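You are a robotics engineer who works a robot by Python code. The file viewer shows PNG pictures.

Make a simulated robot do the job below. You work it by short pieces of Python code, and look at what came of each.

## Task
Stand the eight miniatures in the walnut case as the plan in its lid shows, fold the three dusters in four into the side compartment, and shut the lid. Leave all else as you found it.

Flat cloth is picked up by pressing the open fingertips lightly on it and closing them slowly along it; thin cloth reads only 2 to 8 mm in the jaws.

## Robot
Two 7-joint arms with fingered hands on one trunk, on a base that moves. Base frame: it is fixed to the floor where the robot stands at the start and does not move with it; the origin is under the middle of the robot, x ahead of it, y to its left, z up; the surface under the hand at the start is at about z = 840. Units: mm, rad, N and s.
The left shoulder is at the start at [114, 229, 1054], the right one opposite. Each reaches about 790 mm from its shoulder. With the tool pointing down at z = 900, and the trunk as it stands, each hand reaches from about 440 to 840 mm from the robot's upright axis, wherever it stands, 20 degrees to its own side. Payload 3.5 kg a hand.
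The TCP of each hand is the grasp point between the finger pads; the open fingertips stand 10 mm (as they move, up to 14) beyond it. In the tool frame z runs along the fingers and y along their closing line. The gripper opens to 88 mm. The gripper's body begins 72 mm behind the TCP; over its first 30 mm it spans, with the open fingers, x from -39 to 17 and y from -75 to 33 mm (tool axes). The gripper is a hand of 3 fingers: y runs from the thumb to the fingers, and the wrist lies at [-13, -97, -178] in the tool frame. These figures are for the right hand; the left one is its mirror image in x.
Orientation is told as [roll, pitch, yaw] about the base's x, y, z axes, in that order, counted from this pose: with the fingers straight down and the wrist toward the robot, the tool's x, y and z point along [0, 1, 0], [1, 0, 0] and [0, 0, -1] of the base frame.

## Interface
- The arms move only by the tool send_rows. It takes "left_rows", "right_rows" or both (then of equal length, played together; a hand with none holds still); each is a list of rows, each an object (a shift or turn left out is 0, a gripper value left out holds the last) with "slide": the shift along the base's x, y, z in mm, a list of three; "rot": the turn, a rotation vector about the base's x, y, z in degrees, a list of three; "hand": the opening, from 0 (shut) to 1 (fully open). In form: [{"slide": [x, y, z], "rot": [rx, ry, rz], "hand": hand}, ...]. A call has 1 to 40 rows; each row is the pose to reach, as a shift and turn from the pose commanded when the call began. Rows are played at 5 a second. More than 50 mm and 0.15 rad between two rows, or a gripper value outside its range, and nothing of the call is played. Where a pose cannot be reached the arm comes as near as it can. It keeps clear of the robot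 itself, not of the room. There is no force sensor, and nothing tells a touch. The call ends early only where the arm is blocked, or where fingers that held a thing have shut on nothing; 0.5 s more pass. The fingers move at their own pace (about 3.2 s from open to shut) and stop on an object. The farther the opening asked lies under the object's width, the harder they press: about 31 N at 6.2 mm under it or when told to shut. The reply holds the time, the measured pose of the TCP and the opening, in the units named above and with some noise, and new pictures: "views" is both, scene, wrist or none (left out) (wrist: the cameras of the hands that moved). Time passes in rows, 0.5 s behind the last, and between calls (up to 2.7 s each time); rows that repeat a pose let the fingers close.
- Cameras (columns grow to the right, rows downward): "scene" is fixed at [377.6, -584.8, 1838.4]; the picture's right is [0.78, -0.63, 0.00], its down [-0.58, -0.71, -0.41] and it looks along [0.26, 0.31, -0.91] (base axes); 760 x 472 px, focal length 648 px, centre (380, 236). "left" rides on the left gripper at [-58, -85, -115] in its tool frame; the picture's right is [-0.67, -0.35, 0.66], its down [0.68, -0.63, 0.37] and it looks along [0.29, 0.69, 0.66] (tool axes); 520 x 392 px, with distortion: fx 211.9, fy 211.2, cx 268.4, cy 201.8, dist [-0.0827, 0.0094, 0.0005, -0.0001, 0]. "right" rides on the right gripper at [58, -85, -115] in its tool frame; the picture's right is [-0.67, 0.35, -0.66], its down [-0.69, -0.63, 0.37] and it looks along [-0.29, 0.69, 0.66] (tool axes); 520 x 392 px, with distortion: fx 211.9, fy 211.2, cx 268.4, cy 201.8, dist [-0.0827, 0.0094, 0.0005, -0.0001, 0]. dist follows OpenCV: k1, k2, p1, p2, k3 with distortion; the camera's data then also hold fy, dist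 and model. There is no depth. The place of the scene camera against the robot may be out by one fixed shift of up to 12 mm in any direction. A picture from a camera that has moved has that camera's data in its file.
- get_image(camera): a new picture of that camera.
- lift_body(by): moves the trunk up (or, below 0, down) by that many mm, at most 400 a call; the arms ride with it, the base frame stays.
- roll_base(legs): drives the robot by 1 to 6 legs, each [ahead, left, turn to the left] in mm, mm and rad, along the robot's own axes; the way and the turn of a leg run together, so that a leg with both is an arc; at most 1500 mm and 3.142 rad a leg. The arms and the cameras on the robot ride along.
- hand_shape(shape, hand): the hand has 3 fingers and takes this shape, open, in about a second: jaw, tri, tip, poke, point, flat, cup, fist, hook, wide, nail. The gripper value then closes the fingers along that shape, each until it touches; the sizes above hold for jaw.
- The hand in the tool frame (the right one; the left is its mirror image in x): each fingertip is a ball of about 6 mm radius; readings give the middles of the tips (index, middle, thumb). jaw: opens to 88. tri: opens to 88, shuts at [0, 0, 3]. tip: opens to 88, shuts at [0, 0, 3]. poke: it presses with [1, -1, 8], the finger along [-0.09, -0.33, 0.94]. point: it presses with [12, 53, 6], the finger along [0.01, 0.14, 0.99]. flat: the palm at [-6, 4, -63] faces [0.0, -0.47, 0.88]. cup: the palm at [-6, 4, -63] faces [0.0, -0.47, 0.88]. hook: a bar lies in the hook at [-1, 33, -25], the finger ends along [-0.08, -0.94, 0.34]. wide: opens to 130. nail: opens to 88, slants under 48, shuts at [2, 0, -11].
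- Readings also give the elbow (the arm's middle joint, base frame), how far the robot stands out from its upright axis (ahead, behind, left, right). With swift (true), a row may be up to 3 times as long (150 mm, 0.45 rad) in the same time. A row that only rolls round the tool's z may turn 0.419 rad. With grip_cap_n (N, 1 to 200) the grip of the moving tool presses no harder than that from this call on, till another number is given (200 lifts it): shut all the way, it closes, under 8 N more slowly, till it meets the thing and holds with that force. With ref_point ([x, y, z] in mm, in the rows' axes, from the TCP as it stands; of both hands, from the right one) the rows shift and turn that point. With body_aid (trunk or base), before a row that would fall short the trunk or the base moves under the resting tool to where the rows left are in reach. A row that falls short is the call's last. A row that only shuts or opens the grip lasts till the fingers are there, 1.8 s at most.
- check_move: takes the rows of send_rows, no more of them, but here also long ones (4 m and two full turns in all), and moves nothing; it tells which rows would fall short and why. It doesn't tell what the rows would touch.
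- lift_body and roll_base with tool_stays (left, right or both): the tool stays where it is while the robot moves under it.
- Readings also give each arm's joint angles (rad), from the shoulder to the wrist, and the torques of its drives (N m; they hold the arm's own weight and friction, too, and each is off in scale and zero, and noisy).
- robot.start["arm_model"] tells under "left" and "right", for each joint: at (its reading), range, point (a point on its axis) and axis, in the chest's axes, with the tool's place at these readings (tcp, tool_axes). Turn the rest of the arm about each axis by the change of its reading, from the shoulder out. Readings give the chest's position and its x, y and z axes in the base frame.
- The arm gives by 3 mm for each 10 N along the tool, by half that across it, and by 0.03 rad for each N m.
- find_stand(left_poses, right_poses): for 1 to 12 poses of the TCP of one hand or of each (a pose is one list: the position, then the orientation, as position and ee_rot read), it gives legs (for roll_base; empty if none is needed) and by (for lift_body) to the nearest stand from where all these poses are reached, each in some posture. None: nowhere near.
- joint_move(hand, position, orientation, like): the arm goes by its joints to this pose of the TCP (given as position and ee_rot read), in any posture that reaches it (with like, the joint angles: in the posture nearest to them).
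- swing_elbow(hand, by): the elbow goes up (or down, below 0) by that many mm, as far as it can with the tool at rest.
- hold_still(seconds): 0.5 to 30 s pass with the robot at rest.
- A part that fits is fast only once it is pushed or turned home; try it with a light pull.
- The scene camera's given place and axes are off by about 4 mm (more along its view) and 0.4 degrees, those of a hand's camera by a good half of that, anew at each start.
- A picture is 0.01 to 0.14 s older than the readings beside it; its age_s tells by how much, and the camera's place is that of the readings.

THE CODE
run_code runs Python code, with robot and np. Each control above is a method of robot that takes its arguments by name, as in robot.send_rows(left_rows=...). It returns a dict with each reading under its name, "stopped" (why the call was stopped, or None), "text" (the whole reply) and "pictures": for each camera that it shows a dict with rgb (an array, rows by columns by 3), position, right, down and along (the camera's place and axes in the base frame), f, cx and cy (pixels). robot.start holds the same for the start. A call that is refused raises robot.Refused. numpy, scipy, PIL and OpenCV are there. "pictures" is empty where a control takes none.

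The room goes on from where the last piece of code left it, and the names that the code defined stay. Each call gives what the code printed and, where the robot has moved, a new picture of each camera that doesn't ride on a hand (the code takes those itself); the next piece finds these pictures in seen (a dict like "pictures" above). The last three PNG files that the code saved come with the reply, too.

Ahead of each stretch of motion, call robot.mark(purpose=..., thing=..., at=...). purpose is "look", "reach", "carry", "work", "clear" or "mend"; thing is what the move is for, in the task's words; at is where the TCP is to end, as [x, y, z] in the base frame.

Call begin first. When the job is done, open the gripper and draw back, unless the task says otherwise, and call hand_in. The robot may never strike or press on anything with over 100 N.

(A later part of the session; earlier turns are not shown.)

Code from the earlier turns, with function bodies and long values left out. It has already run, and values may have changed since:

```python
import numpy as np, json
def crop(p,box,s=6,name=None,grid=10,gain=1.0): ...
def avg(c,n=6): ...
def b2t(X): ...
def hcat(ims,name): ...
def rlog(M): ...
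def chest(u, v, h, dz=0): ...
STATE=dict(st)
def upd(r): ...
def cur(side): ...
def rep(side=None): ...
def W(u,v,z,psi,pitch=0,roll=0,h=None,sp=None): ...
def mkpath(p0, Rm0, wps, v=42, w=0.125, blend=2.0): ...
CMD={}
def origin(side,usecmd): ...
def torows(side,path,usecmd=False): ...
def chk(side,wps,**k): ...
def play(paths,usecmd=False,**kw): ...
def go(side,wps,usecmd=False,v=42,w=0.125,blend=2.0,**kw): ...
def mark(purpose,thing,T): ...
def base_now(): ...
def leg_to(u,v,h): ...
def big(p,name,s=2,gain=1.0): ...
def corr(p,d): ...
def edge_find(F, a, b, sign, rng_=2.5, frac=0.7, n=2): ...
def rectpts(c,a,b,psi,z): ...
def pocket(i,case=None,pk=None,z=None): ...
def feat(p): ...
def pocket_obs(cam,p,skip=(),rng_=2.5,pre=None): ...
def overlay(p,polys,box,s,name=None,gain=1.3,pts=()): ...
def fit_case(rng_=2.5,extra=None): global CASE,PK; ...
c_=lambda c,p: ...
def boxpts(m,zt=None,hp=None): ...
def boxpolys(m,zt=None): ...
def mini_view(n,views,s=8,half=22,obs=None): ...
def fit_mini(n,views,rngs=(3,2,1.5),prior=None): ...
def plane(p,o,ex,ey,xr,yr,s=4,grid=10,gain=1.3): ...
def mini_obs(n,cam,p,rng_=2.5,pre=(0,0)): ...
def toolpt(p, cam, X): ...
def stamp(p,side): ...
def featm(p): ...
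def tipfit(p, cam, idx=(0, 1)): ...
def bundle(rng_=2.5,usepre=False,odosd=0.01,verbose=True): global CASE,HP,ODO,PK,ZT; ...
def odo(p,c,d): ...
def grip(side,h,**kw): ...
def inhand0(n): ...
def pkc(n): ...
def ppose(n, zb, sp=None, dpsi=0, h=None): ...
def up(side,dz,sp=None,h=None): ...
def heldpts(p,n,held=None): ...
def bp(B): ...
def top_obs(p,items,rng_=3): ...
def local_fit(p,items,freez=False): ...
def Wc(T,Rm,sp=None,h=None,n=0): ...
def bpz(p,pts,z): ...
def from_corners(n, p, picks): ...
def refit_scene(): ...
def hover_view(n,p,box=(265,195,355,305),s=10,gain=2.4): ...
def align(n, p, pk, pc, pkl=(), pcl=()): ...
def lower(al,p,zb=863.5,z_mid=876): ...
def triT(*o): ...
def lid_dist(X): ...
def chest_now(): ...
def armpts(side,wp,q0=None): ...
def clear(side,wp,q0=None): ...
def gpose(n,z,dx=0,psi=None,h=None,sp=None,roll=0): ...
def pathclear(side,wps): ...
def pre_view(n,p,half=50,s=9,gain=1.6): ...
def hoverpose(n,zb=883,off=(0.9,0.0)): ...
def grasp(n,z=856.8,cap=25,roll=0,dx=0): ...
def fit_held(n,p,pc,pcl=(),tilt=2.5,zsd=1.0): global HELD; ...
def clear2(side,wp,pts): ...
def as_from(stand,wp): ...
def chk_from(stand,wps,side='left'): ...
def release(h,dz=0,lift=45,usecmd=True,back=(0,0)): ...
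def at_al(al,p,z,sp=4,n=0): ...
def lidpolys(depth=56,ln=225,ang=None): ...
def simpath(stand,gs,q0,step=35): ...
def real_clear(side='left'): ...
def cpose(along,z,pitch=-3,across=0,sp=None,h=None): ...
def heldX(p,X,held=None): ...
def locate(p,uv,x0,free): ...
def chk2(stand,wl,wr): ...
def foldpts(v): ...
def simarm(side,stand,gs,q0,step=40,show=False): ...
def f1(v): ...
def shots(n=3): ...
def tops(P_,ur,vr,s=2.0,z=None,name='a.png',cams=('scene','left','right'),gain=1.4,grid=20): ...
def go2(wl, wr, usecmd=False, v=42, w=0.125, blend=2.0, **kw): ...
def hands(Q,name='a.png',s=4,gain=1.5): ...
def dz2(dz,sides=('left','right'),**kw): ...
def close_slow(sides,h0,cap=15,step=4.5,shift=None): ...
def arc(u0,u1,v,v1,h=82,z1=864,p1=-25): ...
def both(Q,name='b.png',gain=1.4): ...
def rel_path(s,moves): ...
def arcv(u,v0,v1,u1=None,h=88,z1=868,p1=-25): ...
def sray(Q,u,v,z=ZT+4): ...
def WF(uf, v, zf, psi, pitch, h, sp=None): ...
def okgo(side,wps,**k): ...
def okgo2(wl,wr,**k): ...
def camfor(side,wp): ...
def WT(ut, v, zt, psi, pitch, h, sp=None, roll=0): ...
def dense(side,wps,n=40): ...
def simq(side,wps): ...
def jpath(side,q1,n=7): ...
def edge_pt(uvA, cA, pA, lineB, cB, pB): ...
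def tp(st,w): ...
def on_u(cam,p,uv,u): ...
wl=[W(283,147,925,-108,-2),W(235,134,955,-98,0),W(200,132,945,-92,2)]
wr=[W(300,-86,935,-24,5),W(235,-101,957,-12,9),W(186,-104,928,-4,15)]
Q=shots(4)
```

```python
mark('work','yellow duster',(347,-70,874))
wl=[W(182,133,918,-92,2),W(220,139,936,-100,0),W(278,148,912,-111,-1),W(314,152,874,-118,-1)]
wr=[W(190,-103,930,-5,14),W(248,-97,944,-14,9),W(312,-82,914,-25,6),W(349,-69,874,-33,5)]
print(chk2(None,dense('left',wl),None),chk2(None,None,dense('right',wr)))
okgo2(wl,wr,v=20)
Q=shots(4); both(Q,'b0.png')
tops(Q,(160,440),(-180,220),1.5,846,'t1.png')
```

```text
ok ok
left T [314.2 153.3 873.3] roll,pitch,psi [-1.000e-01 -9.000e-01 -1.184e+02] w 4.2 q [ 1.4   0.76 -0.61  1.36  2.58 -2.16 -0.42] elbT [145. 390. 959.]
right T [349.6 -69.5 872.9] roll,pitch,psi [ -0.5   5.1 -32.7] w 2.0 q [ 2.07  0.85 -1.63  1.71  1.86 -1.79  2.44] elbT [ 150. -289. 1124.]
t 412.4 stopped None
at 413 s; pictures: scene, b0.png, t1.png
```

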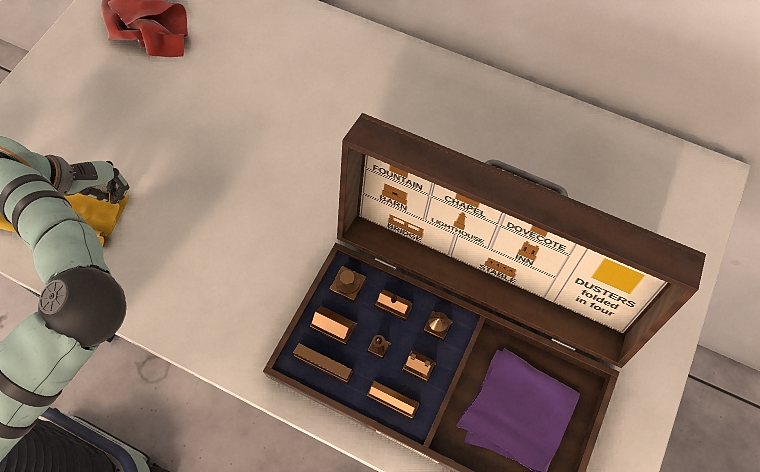

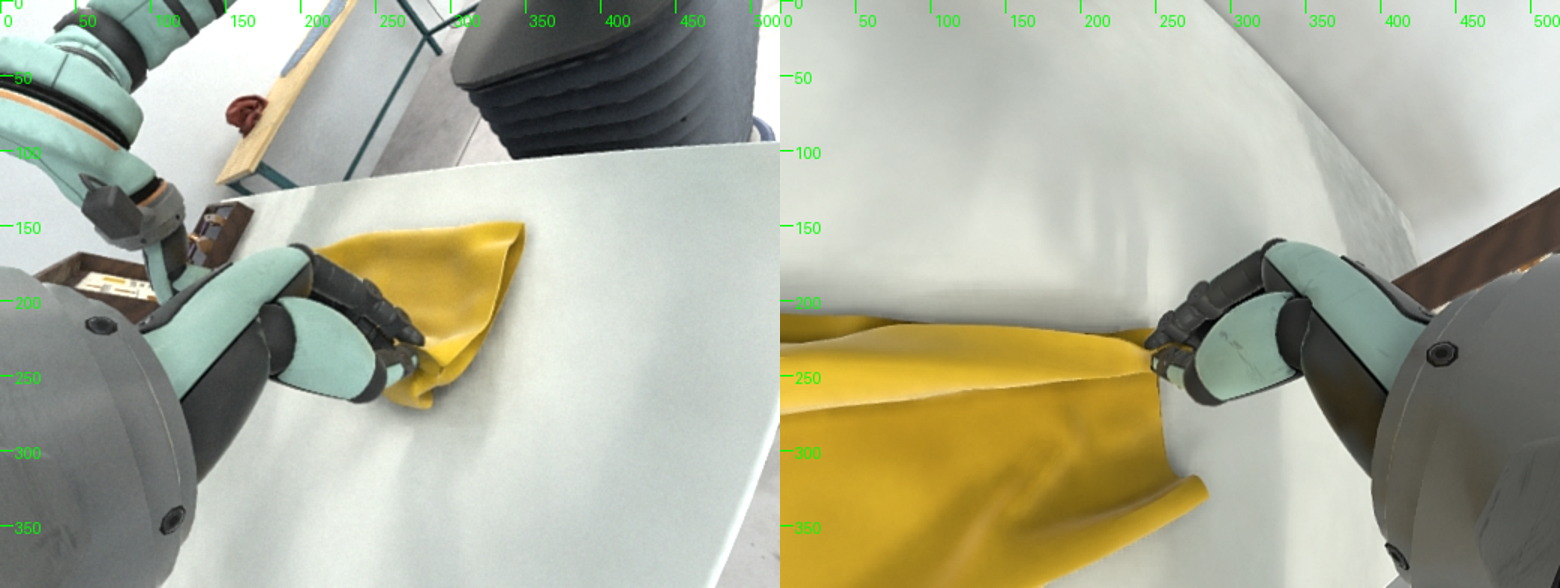

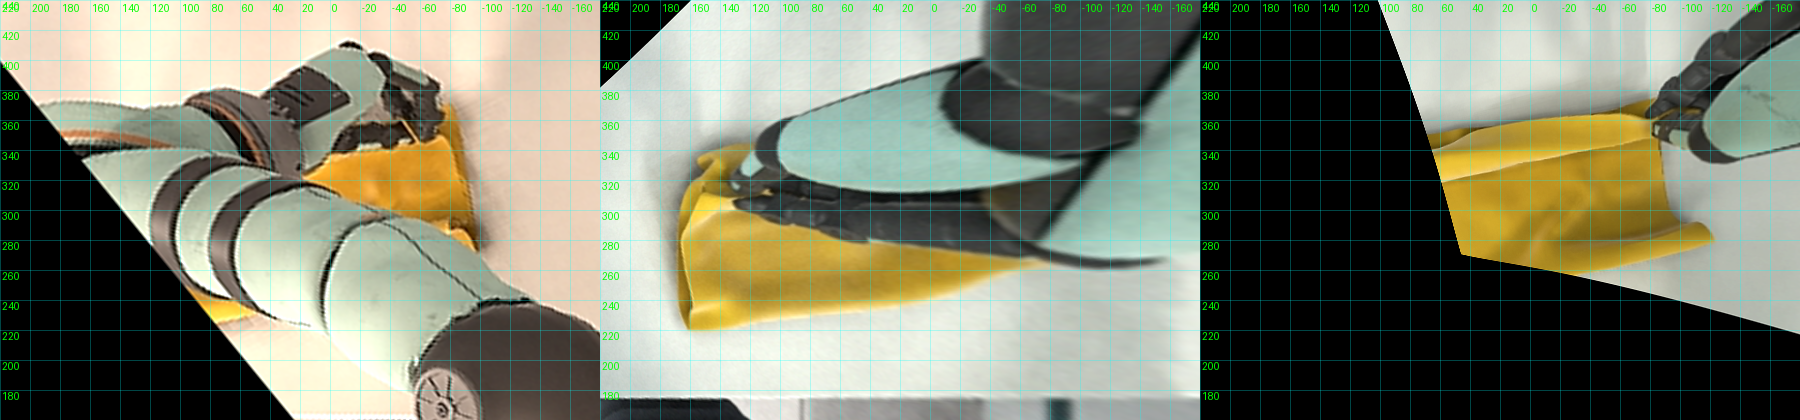

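```python
wl=[W(318,155,855,-120,-1)]; wr=[W(354,-70,856,-35,8)]
okgo2(wl,wr,v=12)
mark('clear','yellow duster',(375,-85,920))
dl=np.array([np.cos(np.radians(58)),np.sin(np.radians(58)),0]); dr=np.array([np.cos(np.radians(-35)),np.sin(np.radians(-35)),0]); up=np.array([0,0,1.])
pl_=rel_path('left',[(dl*2,4,26),(dl*6+up*12,2,26),(dl*14+up*30,2,26),(dl*16+up*64,2,30)])
pr_=rel_path('right',[(dr*8+up*1,4,26),(dr*22+up*8,2,26),(dr*34+up*24,2,26),(dr*34+up*64,2,30)])
play({'left':pl_,'right':pr_},True); rep()
Q=shots(4); both(Q,'b0.png')
tops(Q,(160,440),(-180,220),1.5,846,'t1.png')
```

```text
left T [318.  154.9 855. ] roll,pitch,psi [  -0.2   -1.1 -119.6] w 4.2 q [ 1.37  0.73 -0.58  1.32  2.56 -2.2  -0.45] elbT [144. 383. 946.]
right T [353.7 -69.4 856.7] roll,pitch,psi [  0.3   7.9 -35.3] w 2.0 q [ 2.01  0.84 -1.6   1.67  1.86 -1.78  2.45] elbT [ 153. -290. 1110.]
t 413.9 stopped None
left T [326.7 169.  919. ] roll,pitch,psi [  -0.2   -1.1 -119.6] w 28.9 q [ 1.52  0.8  -0.64  1.25  2.74 -2.29 -0.39] elbT [153. 388. 995.]
right T [381.4 -89.3 920.6] roll,pitch,psi [  0.3   8.  -35.2] w 28.9 q [ 2.09  0.88 -1.55  1.54  1.97 -1.84  2.29] elbT [ 144. -294. 1134.]
t 416.5 stopped None
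at 416 s; pictures: scene, b0.png, t1.png
```

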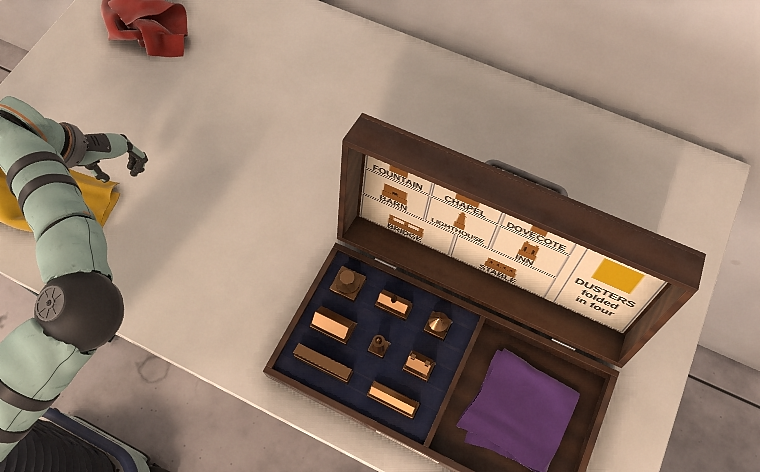

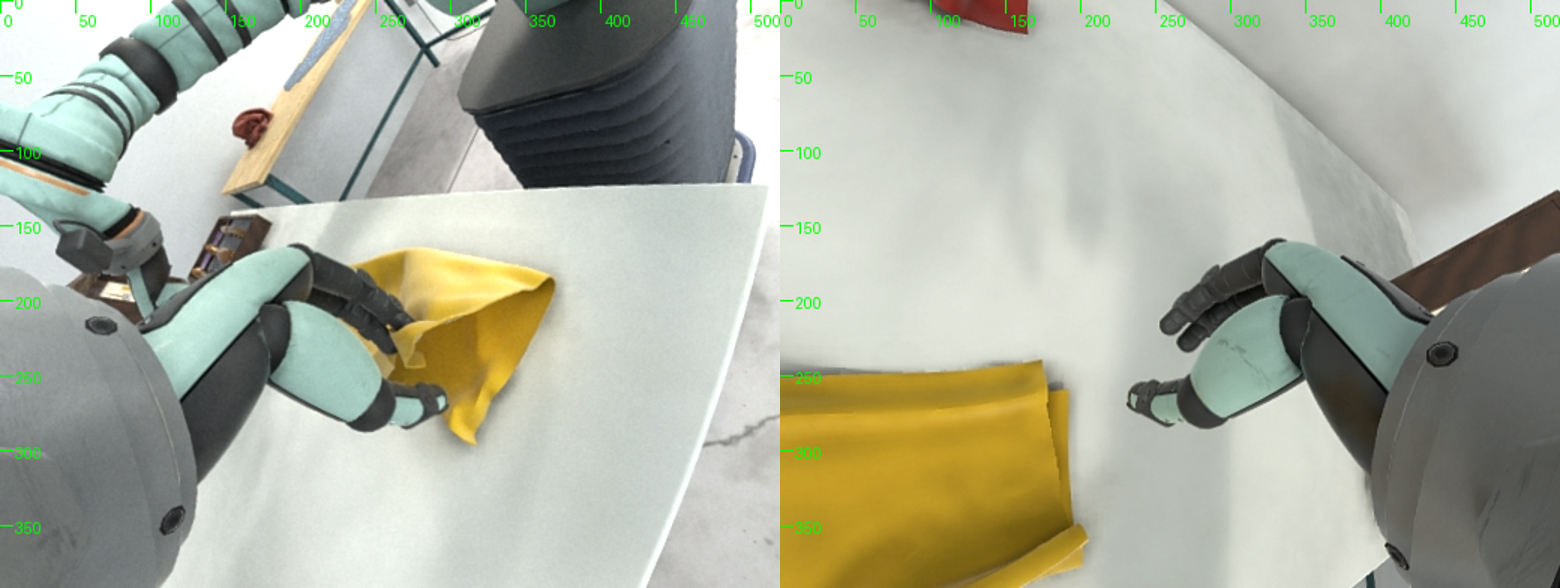

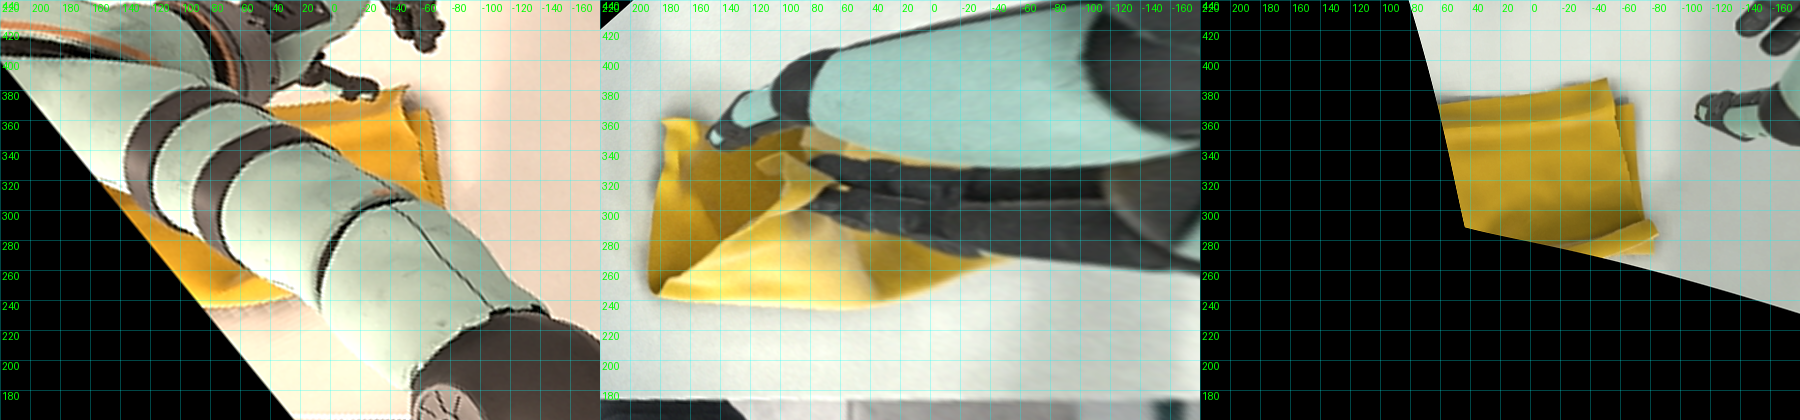

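```python
pl=avg('left',6); pr=avg('right',6)
hcat([crop(pl,(220,150,390,320),6,None,20,1.3),crop(pr,(0,220,240,392),3,None,20,1.5)],'c1.png')
print(STATE['left_fingertips'])
```

```text
[[-5.2, 21.3, 2.9], [9.7, 21.0, 3.4], [-0.9, -21.3, 2.1]]
at 416 s; pictures: c1.png
```

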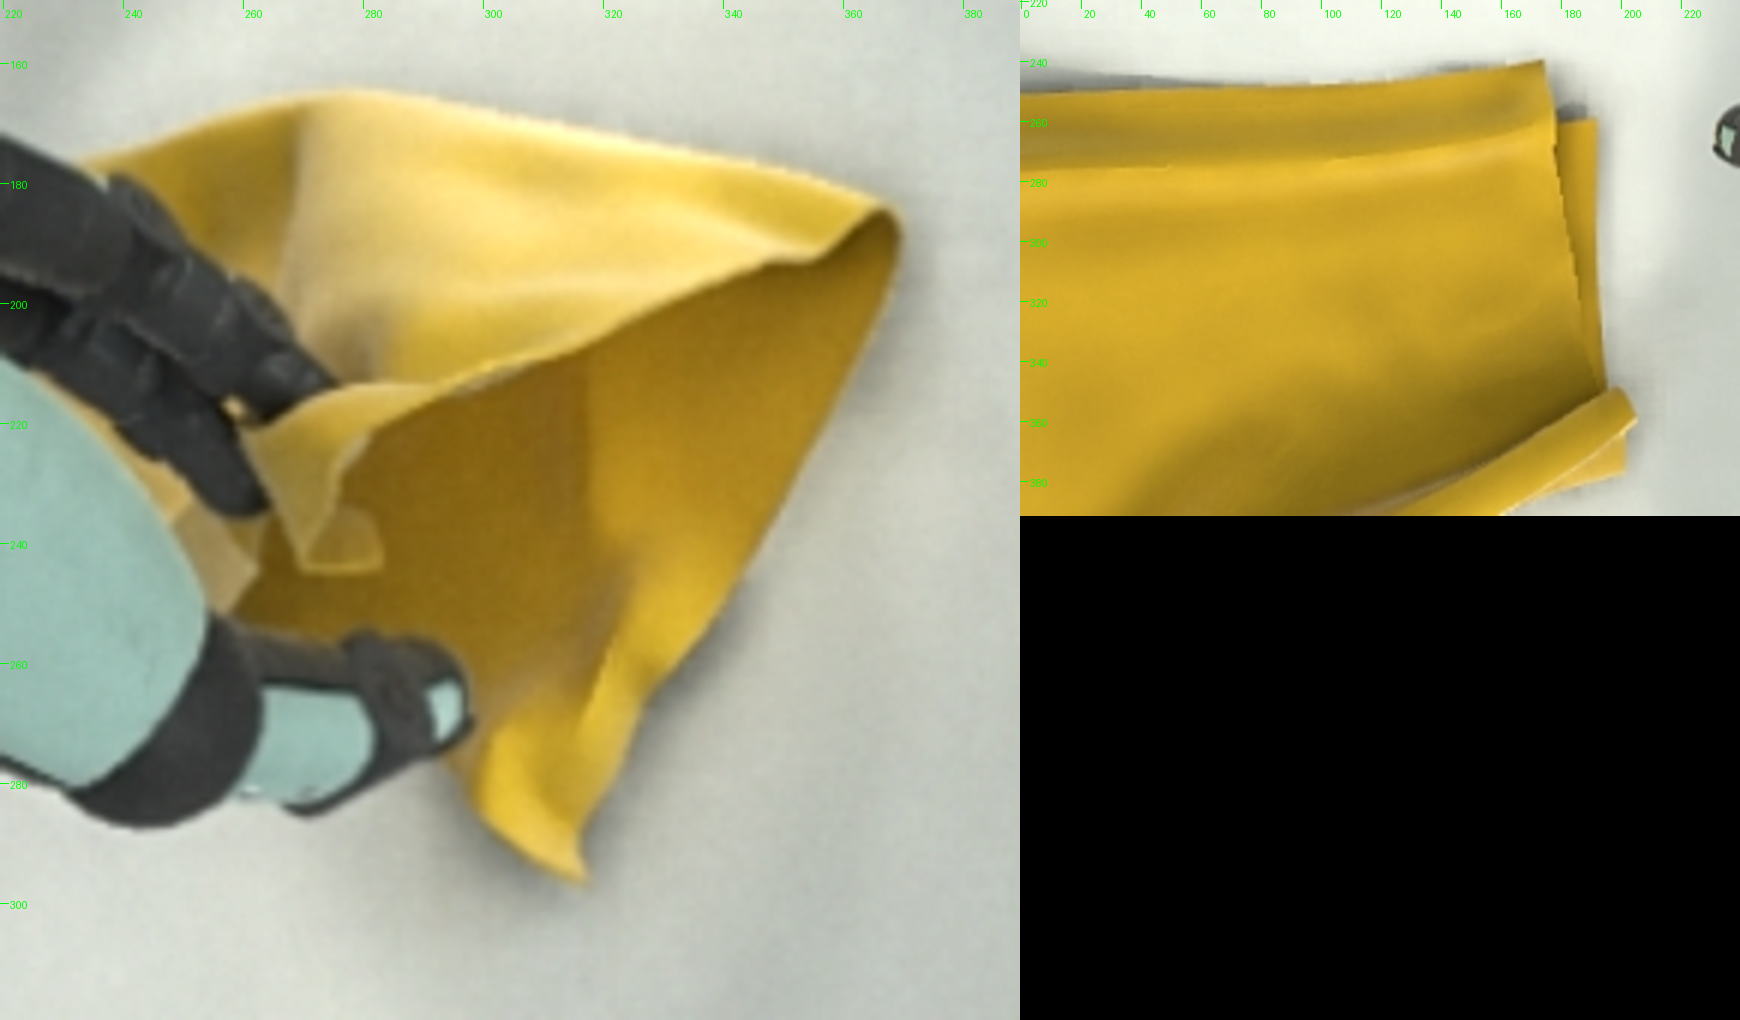

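```python
mark('mend','yellow duster',(360,200,862))
p0,R0=cur('left')[:2] if False else CMD['left']
f0=b2t(p0+R0@np.array([0,21.3,3.]))
print(f0)
path=[]
n=11
for i in range(1,n+1):
    s=min(1,i/5); s=s*s*(3-2*s)
    f=f0+(np.array([337,158,860.])-f0)*s
    h=min(88,30+5.4*i)
    w_=WF(f[0],f[1],f[2],-119.6,-1+3*s,h)
    path.append((w_['p'],w_['R'],h))
print(chk2(None,[dict(p=p,R=R_,h=h) for p,R_,h in path],None))
```

```text
[315.80415166 150.07989522 916.37219317]
ok
at 416 s; pictures: scene
```

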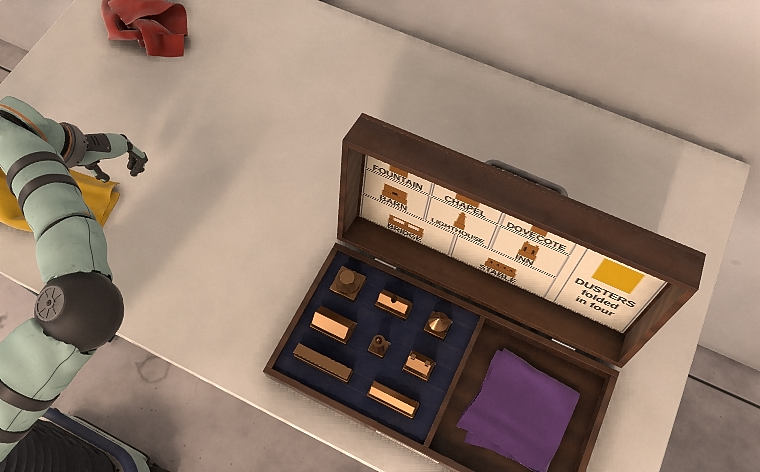

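```python
play({'left':path},True); rep()
print(STATE['left_fingertips'])
pl=avg('left',5)
crop(pl,(190,130,390,330),5,'c1.png',20,1.3)
```

```text
Traceback (most recent call last):
  File "code218", line 1, in <module>
    play({'left':path},True); rep()
    ~~~~^^^^^^^^^^^^^^^^^^^^
  File "code10", line 46, in play
    r=upd(robot.send_rows(**a,**kw))
          ~~~~~~~~~~~~~~~^^^^^^^^^^
Refused: row 1 steps farther than a row can; nothing moved
at 416 s; pictures: scene
```

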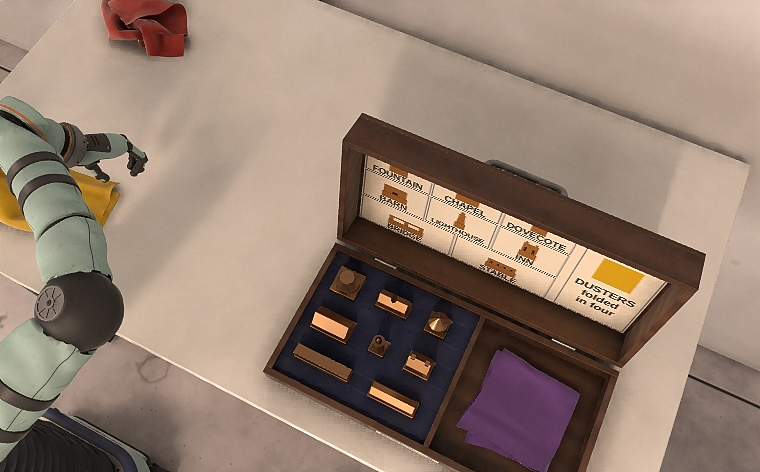

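```python
import types
G=globals(); used=set()
def names(c):
    s=set(c.co_names)
    for k in c.co_consts:
        if isinstance(k,types.CodeType): s|=names(k)
    return s
for k,v_ in list(G.items()):
    if isinstance(v_,types.FunctionType) and v_.__globals__ is G: used|=names(v_.__code__)
print(sorted(x for x in used if x in G and not isinstance(G[x],(types.FunctionType,types.ModuleType))))
```

```text
['CAL', 'CASE', 'CMD', 'Cb', 'ConvexHull', 'HELD', 'HP', 'I3', 'LA', 'LD', 'LO', 'LOG', 'LU', 'M', 'MS0', 'MV', 'NAME', 'ODO', 'PK', 'PK0', 'PN', 'PV', 'Q', 'R0', 'RT', 'Rot', 'S1', 'STAND', 'STATE', 'T', 'TIPS', 'ZT', '_AM', 'cb', 'cp', 'r_', 'rng', 'robot', 'roll', 'x']
at 416 s; pictures: none, as the robot has not moved
```

```python
R0=np.array([[0,1,0],[1,0,0],[0,0,-1.]]).T
rep()
path=[]
for i in range(1,12):
    s_=min(1,i/5); s_=s_*s_*(3-2*s_)
    f=f0+(np.array([337,158,860.])-f0)*s_
    h=min(88,30+5.4*i)
    w_=WF(f[0],f[1],f[2],-119.6,-1+3*s_,h)
    path.append((w_['p'],w_['R'],h))
dev=np.degrees(np.linalg.norm(rlog(path[0][1]@cur('left')[1].T)))
c=chk2(None,[dict(p=p,R=R_,h=h) for p,R_,h in path],None)
print(dev,c,b2t(path[-1][0]))
if dev<2 and c=='ok':
    play({'left':path},True); rep()
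    print(STATE['left_fingertips'])
    pl=avg('left',5)
    crop(pl,(190,130,390,330),5,'c1.png',20,1.3)
```

```text
left T [326.7 169.  919. ] roll,pitch,psi [  -0.2   -1.1 -119.6] w 28.9 q [ 1.52  0.8  -0.64  1.25  2.74 -2.29 -0.39] elbT [153. 388. 995.]
right T [381.4 -89.3 920.6] roll,pitch,psi [  0.3   8.  -35.2] w 28.9 q [ 2.09  0.88 -1.55  1.54  1.97 -1.84  2.29] elbT [ 144. -294. 1134.]
t 416.5 stopped None
0.43593380336630916 ok [361.97588224 201.96550371 864.76757696]
left T [362.1 202.  865.2] roll,pitch,psi [   0.2    1.9 -119.7] w 86.0 q [ 1.48  0.74 -0.62  1.06  2.61 -2.33 -0.57] elbT [154. 378. 977.]
right T [381.5 -89.2 920.4] roll,pitch,psi [  0.3   7.9 -35.2] w 28.9 q [ 2.09  0.88 -1.56  1.54  1.97 -1.84  2.29] elbT [ 144. -294. 1134.]
t 418.9 stopped None
[[-5.6, 49.9, 1.9], [10.1, 50.0, 4.2], [0.3, -49.4, 0.2]]
at 419 s; pictures: scene, c1.png
```

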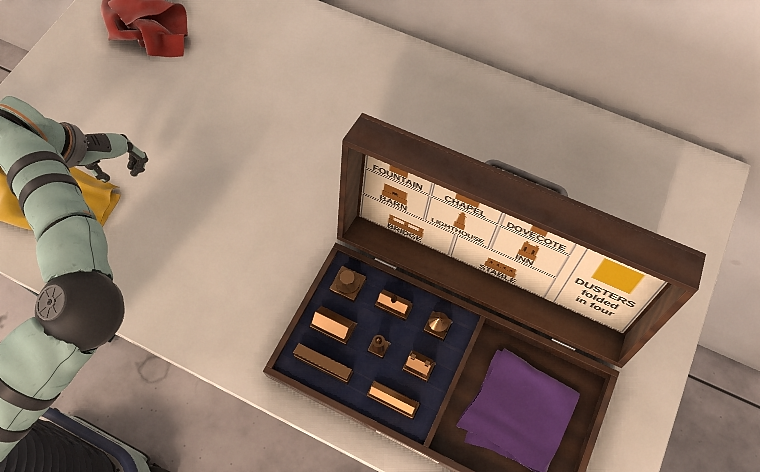

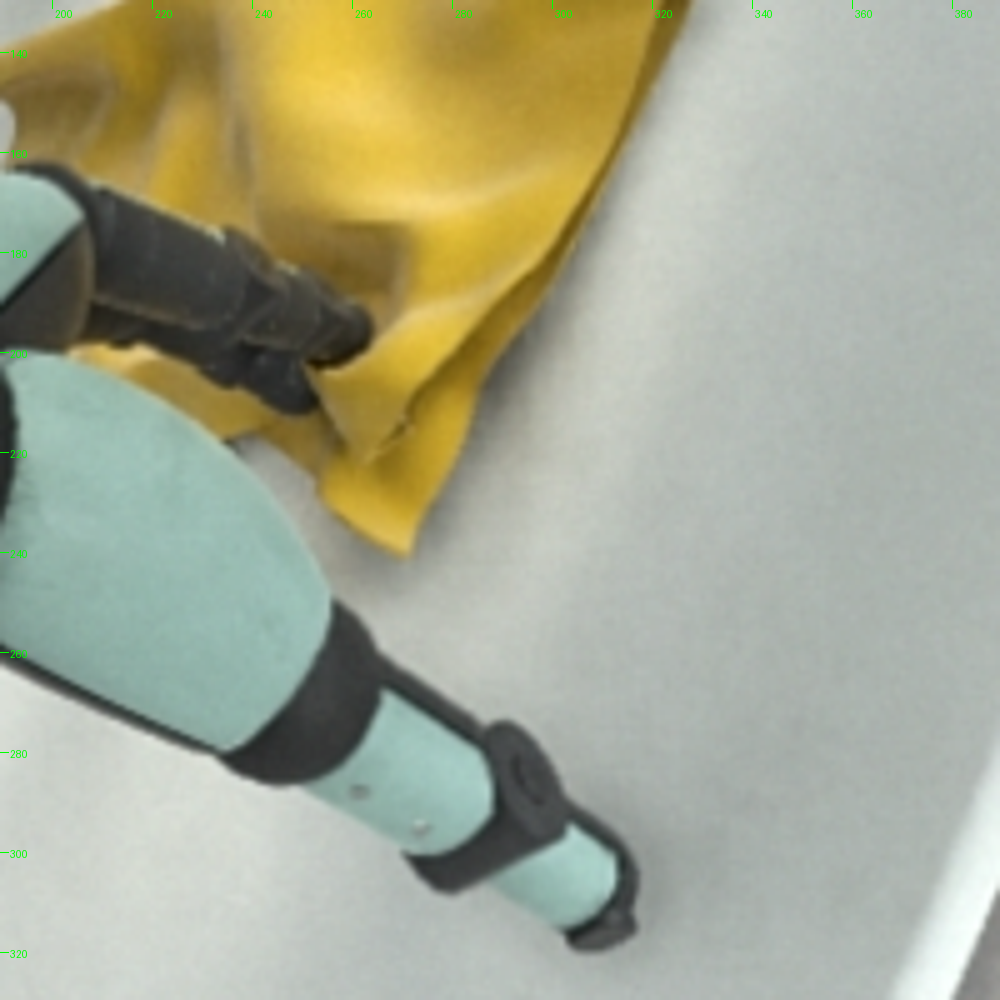

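```python
r=upd(robot.hand_shape(shape='tip',hand='left')); rep('left')
print(STATE['left_fingertips'])
pl=avg('left',5)
crop(pl,(190,130,390,330),5,'c1.png',20,1.3)
```

```text
left T [362.  201.8 865.2] roll,pitch,psi [   0.2    1.9 -119.6] w 81.3 q [ 1.48  0.74 -0.62  1.06  2.61 -2.33 -0.57] elbT [154. 378. 977.]
t 419.8 stopped None
[[-1.0, 48.2, 1.5], [7.7, -2.7, -35.9], [0.3, -49.4, 0.2]]
at 420 s; pictures: scene, c1.png
```

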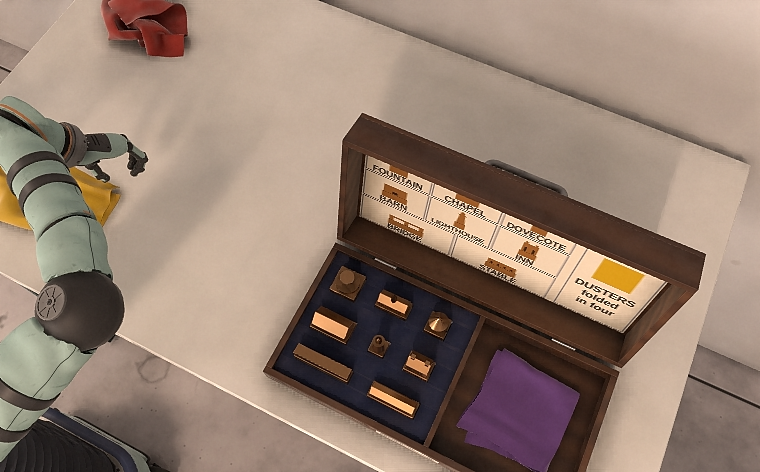

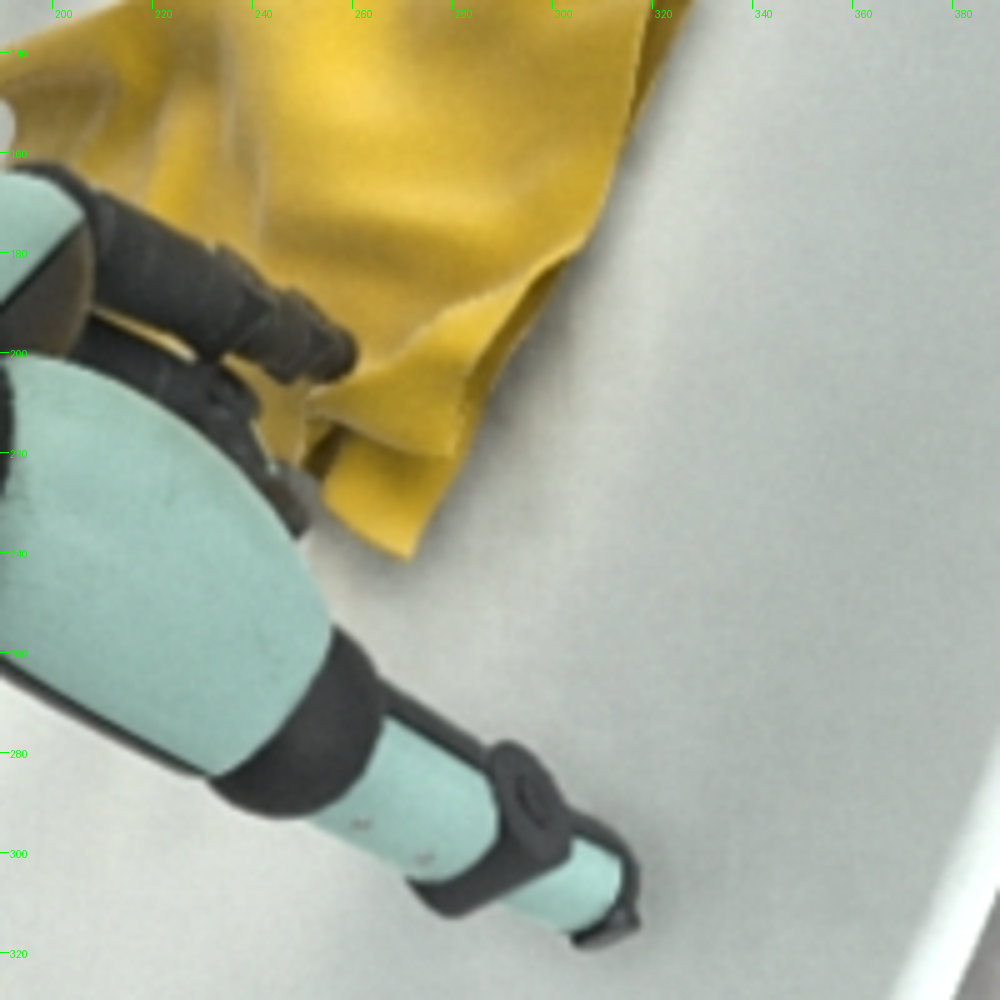

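```python
mark('clear','yellow duster',(350,215,1040))
wl=[W(362,204,905,-115,0),W(350,215,1040,-72,-8)]
print(chk2(None,dense('left',wl),None)); 
okgo('left',wl)
Q=shots(5); both(Q,'b0.png')
tops(Q,(180,420),(-140,240),1.55,848,'t1.png')
```

```text
ok
left T [ 349.9  216.1 1040. ] roll,pitch,psi [  0.   -7.8 -71.8] w 80.8 q [ 1.55  1.07 -0.48  1.44  2.42 -1.84  0.11] elbT [ 117.  453. 1040.]
t 423.0 stopped None
at 425 s; pictures: scene, b0.png, t1.png
```

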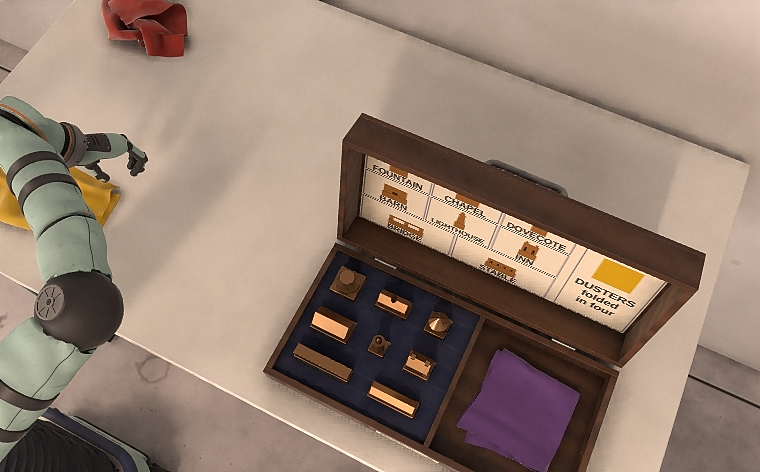

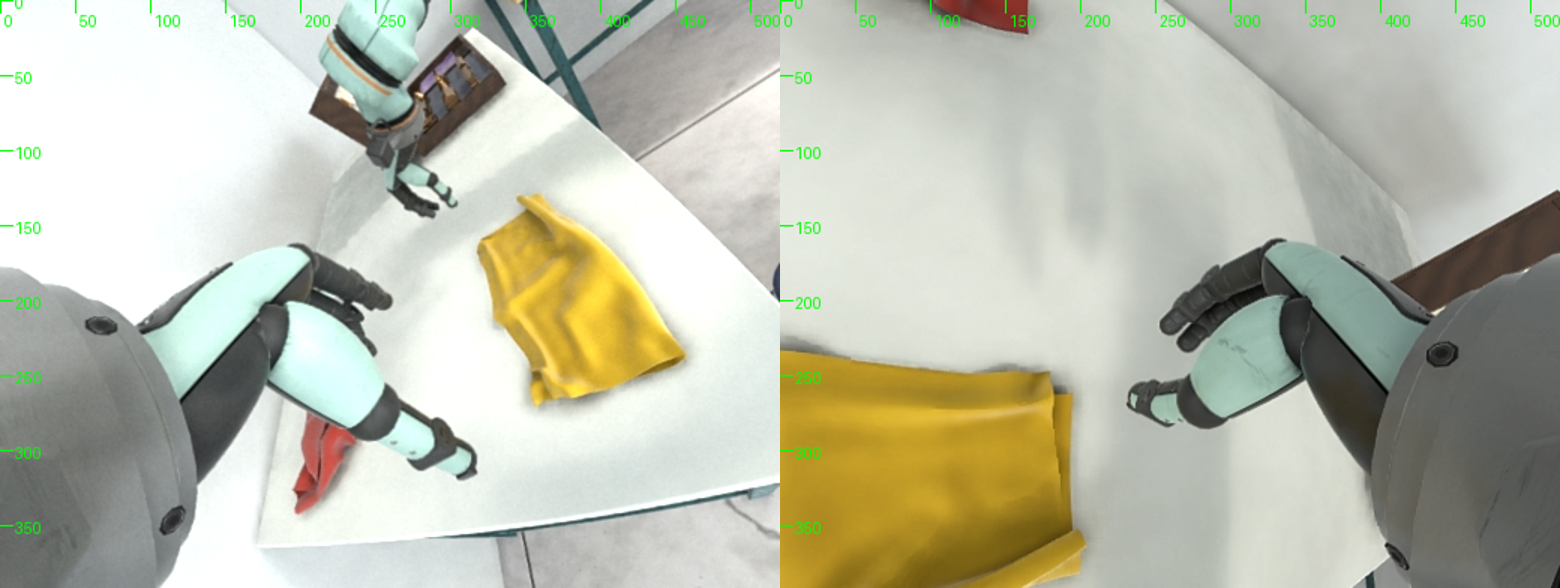

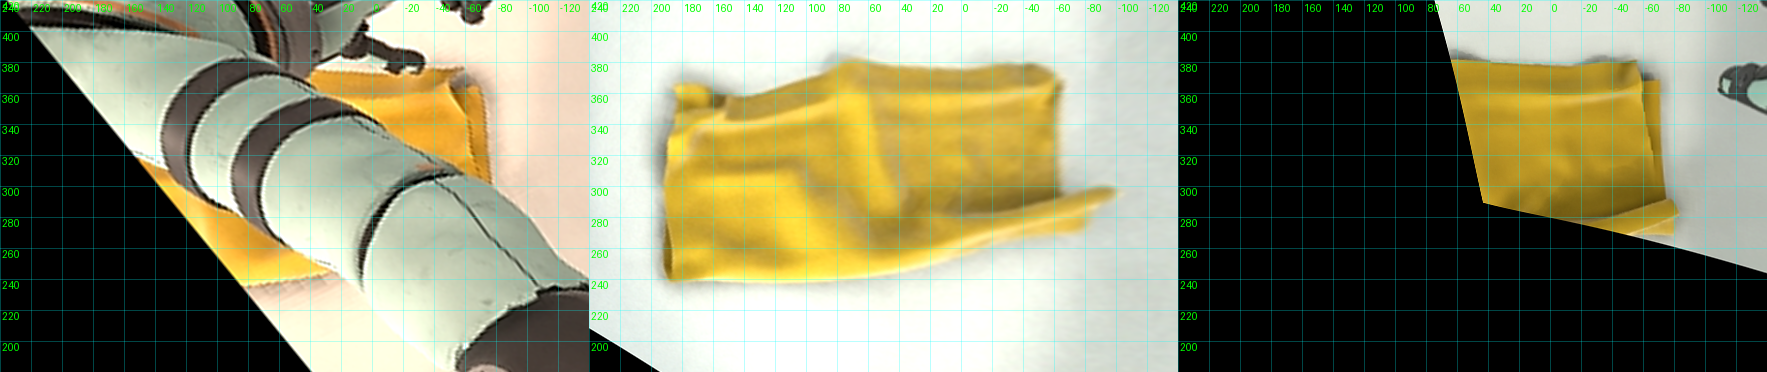

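```python
pl=avg('left',8); pr=avg('right',6)
hcat([crop(pl,(310,115,400,205),9,None,10,1.3),crop(pr,(110,310,220,392),8,None,10,1.6)],'c1.png')
crop(pl,(305,115,470,285),6,'c2.png',10,1.3)
```

```text
at 428 s; pictures: c1.png, c2.png
```

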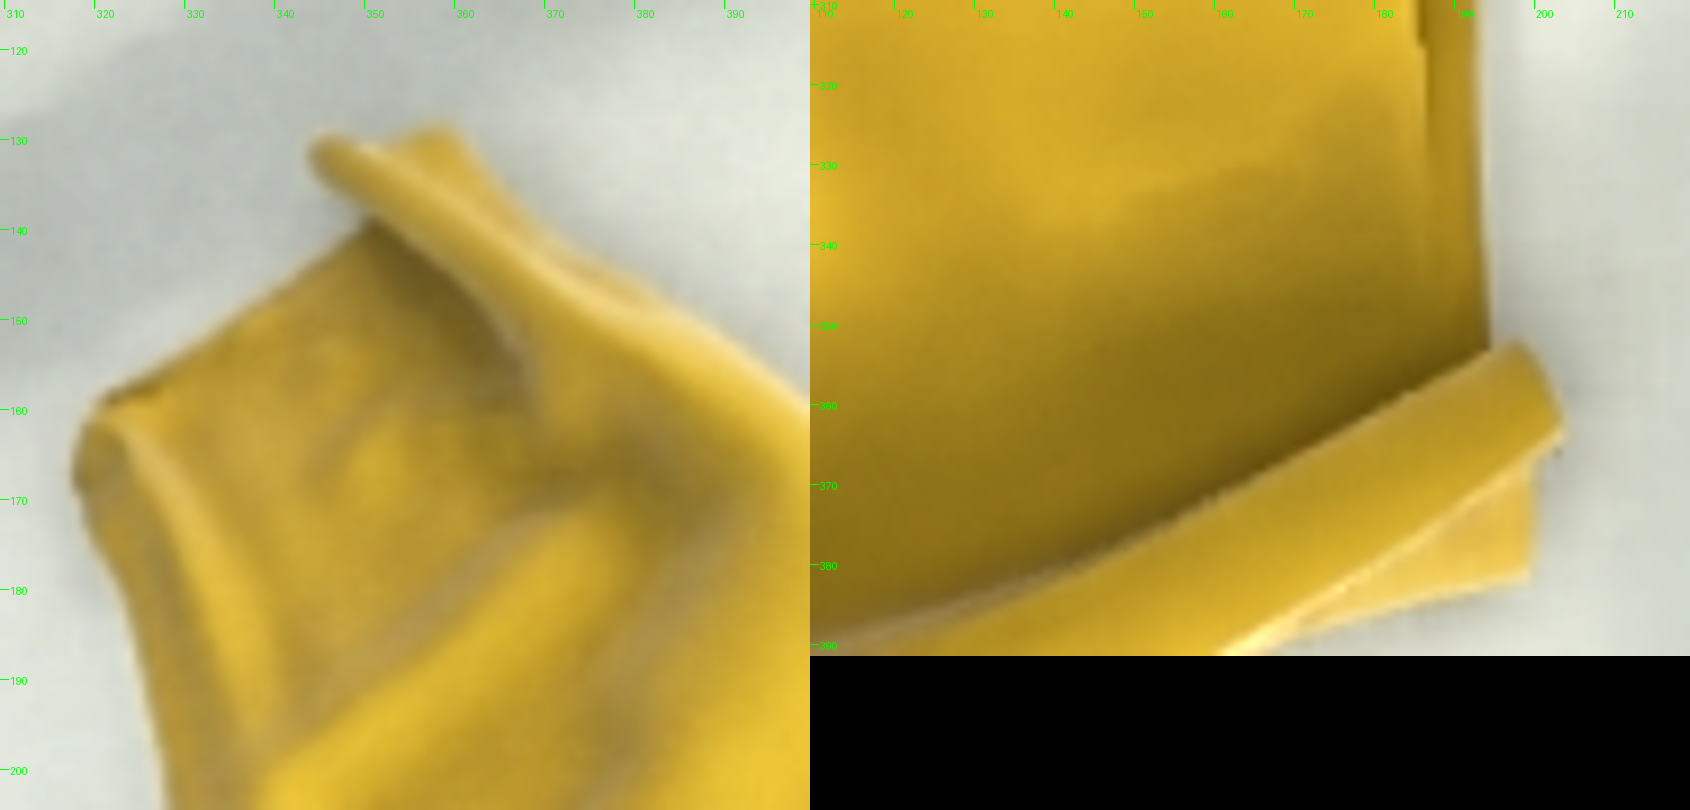

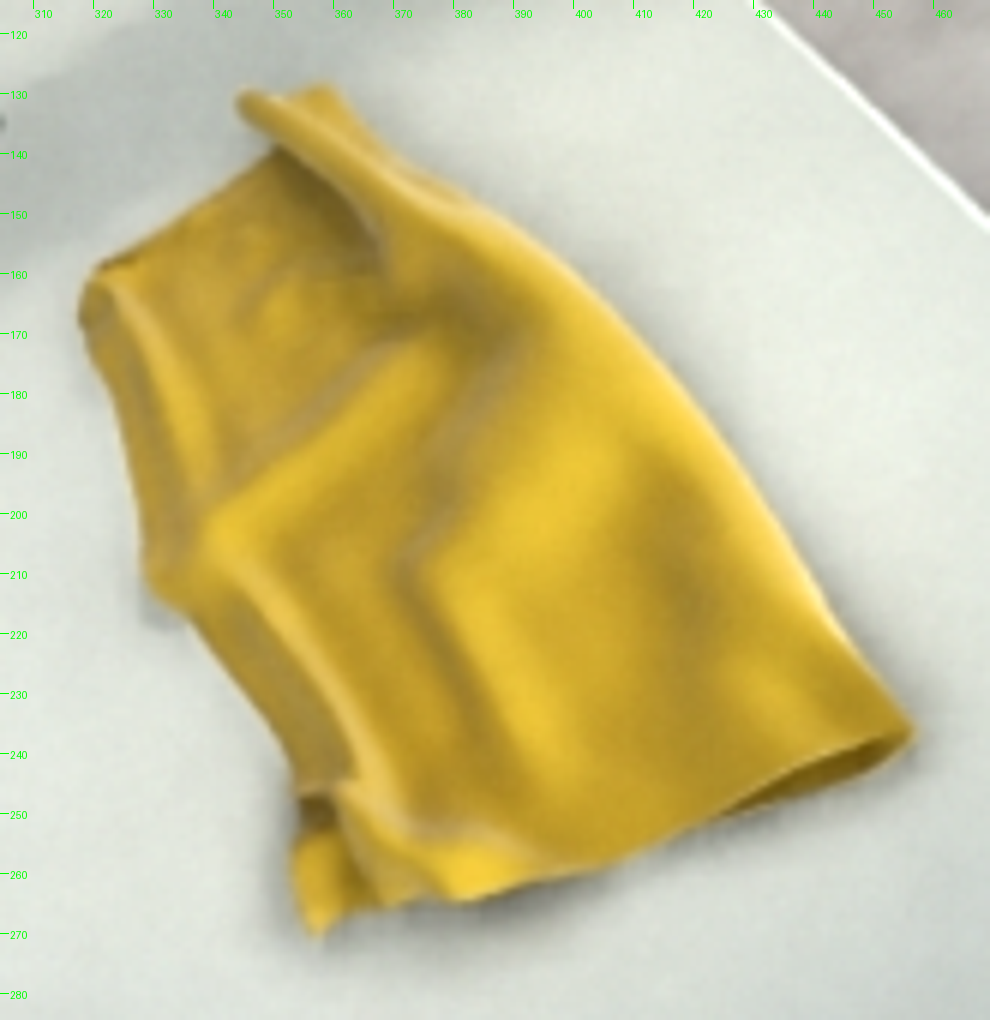

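```python
for n_,a,b in [('top',(344.5,130.5),(198.5,352.5)),('top2',(349,130),(203.5,362)),('base',(358.5,128.5),(199.5,381.5)),('M',(321,158.5),(194.5,262.5))]:
    print(n_,triT(('left',pl,a),('right',pr,b)))
```

```text
top (array([296.1, -72. , 867.4]), [1.0, 2.5])
top2 (array([287.5, -78.4, 858.6]), [0.2, 0.5])
base (array([270.6, -78.4, 849. ]), [0.8, 2.0])
M (array([368.2, -72.5, 842.1]), [0.2, 0.5])
at 428 s; pictures: none, as the robot has not moved
```

```python
mark('work','yellow duster',(210,-58,868))
wr=[WF(345,-62,895,-8,20,60),WF(314,-56,853.5,0,24,60,sp=22),WF(292,-56,853.5,0,24,60,sp=12),WF(275,-58,861,0,24,60,sp=10),WF(257,-60,858,0,24,60,sp=10),WF(242,-61,849.5,0,24,60,sp=8)]
wr2=[WF(242,-61,880,0,22,60,sp=18),W(265,-25,935,40,8,h=44),W(304,50,915,88,-1,h=42)]
print(chk2(None,None,dense('right',wr+wr2))); simq('right',wr+wr2)
```

```text
ok
   [332. -67. 913.] [ 2.04  0.94 -1.49  1.66  2.03 -1.73  1.98] 0.0 [ 141. -311. 1128.]
   [276. -56. 873.] [ 1.92  0.98 -1.43  1.82  2.04 -1.67  1.78] 0.0 [ 140. -329. 1100.]
   [236. -59. 877.] [ 1.98  1.04 -1.47  1.99  2.06 -1.64  1.88] 0.0 [ 129. -341. 1117.]
   [210. -61. 879.] [ 2.03  1.08 -1.51  2.11  2.04 -1.61  1.95] 0.0 [ 121. -348. 1130.]
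   [237. -43. 915.] [ 1.98  1.09 -1.36  2.06  1.97 -1.56  1.57] 0.0 [ 121. -352. 1123.]
   [270. -15. 932.] [ 1.83  1.02 -1.15  1.93  1.92 -1.43  0.96] 0.0 [ 133. -348. 1087.]
   [293.  29. 921.] [ 1.65  0.82 -0.93  1.69  2.04 -1.46  0.32] 0.0 [ 156. -311. 1024.]
   [304.  50. 915.] [ 1.55  0.63 -0.74  1.52  2.1  -1.65  0.08] 0.0 [ 164. -271.  982.]
at 428 s; pictures: scene
```

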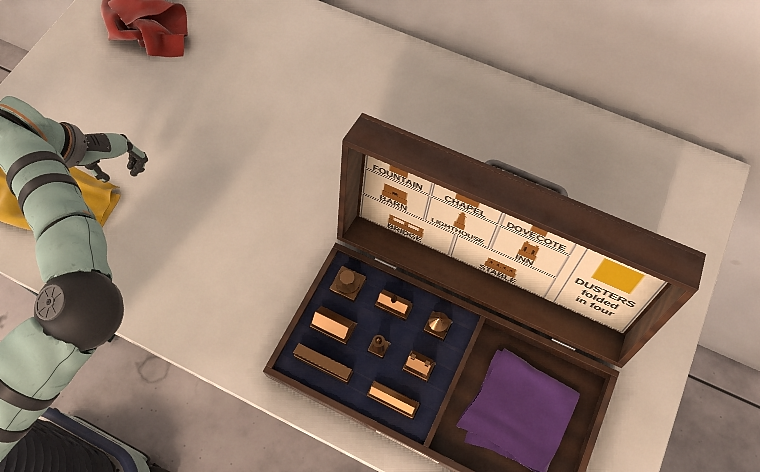

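```python
okgo('right',wr+[WF(241,-61,849,0,24,60,sp=1),WF(244,-60,895,4,20,60,sp=18)],blend=1.2)
Q=shots(4); both(Q,'b0.png')
tops(Q,(180,420),(-140,240),1.55,848,'t1.png')
```

```text
right T [210.4 -62.7 910.9] roll,pitch,psi [-0.2 20.   4. ] w 61.0 q [ 2.02  1.11 -1.38  2.14  2.1  -1.72  1.94] elbT [ 114. -357. 1132.]
t 434.5 stopped None
at 436 s; pictures: scene, b0.png, t1.png
```

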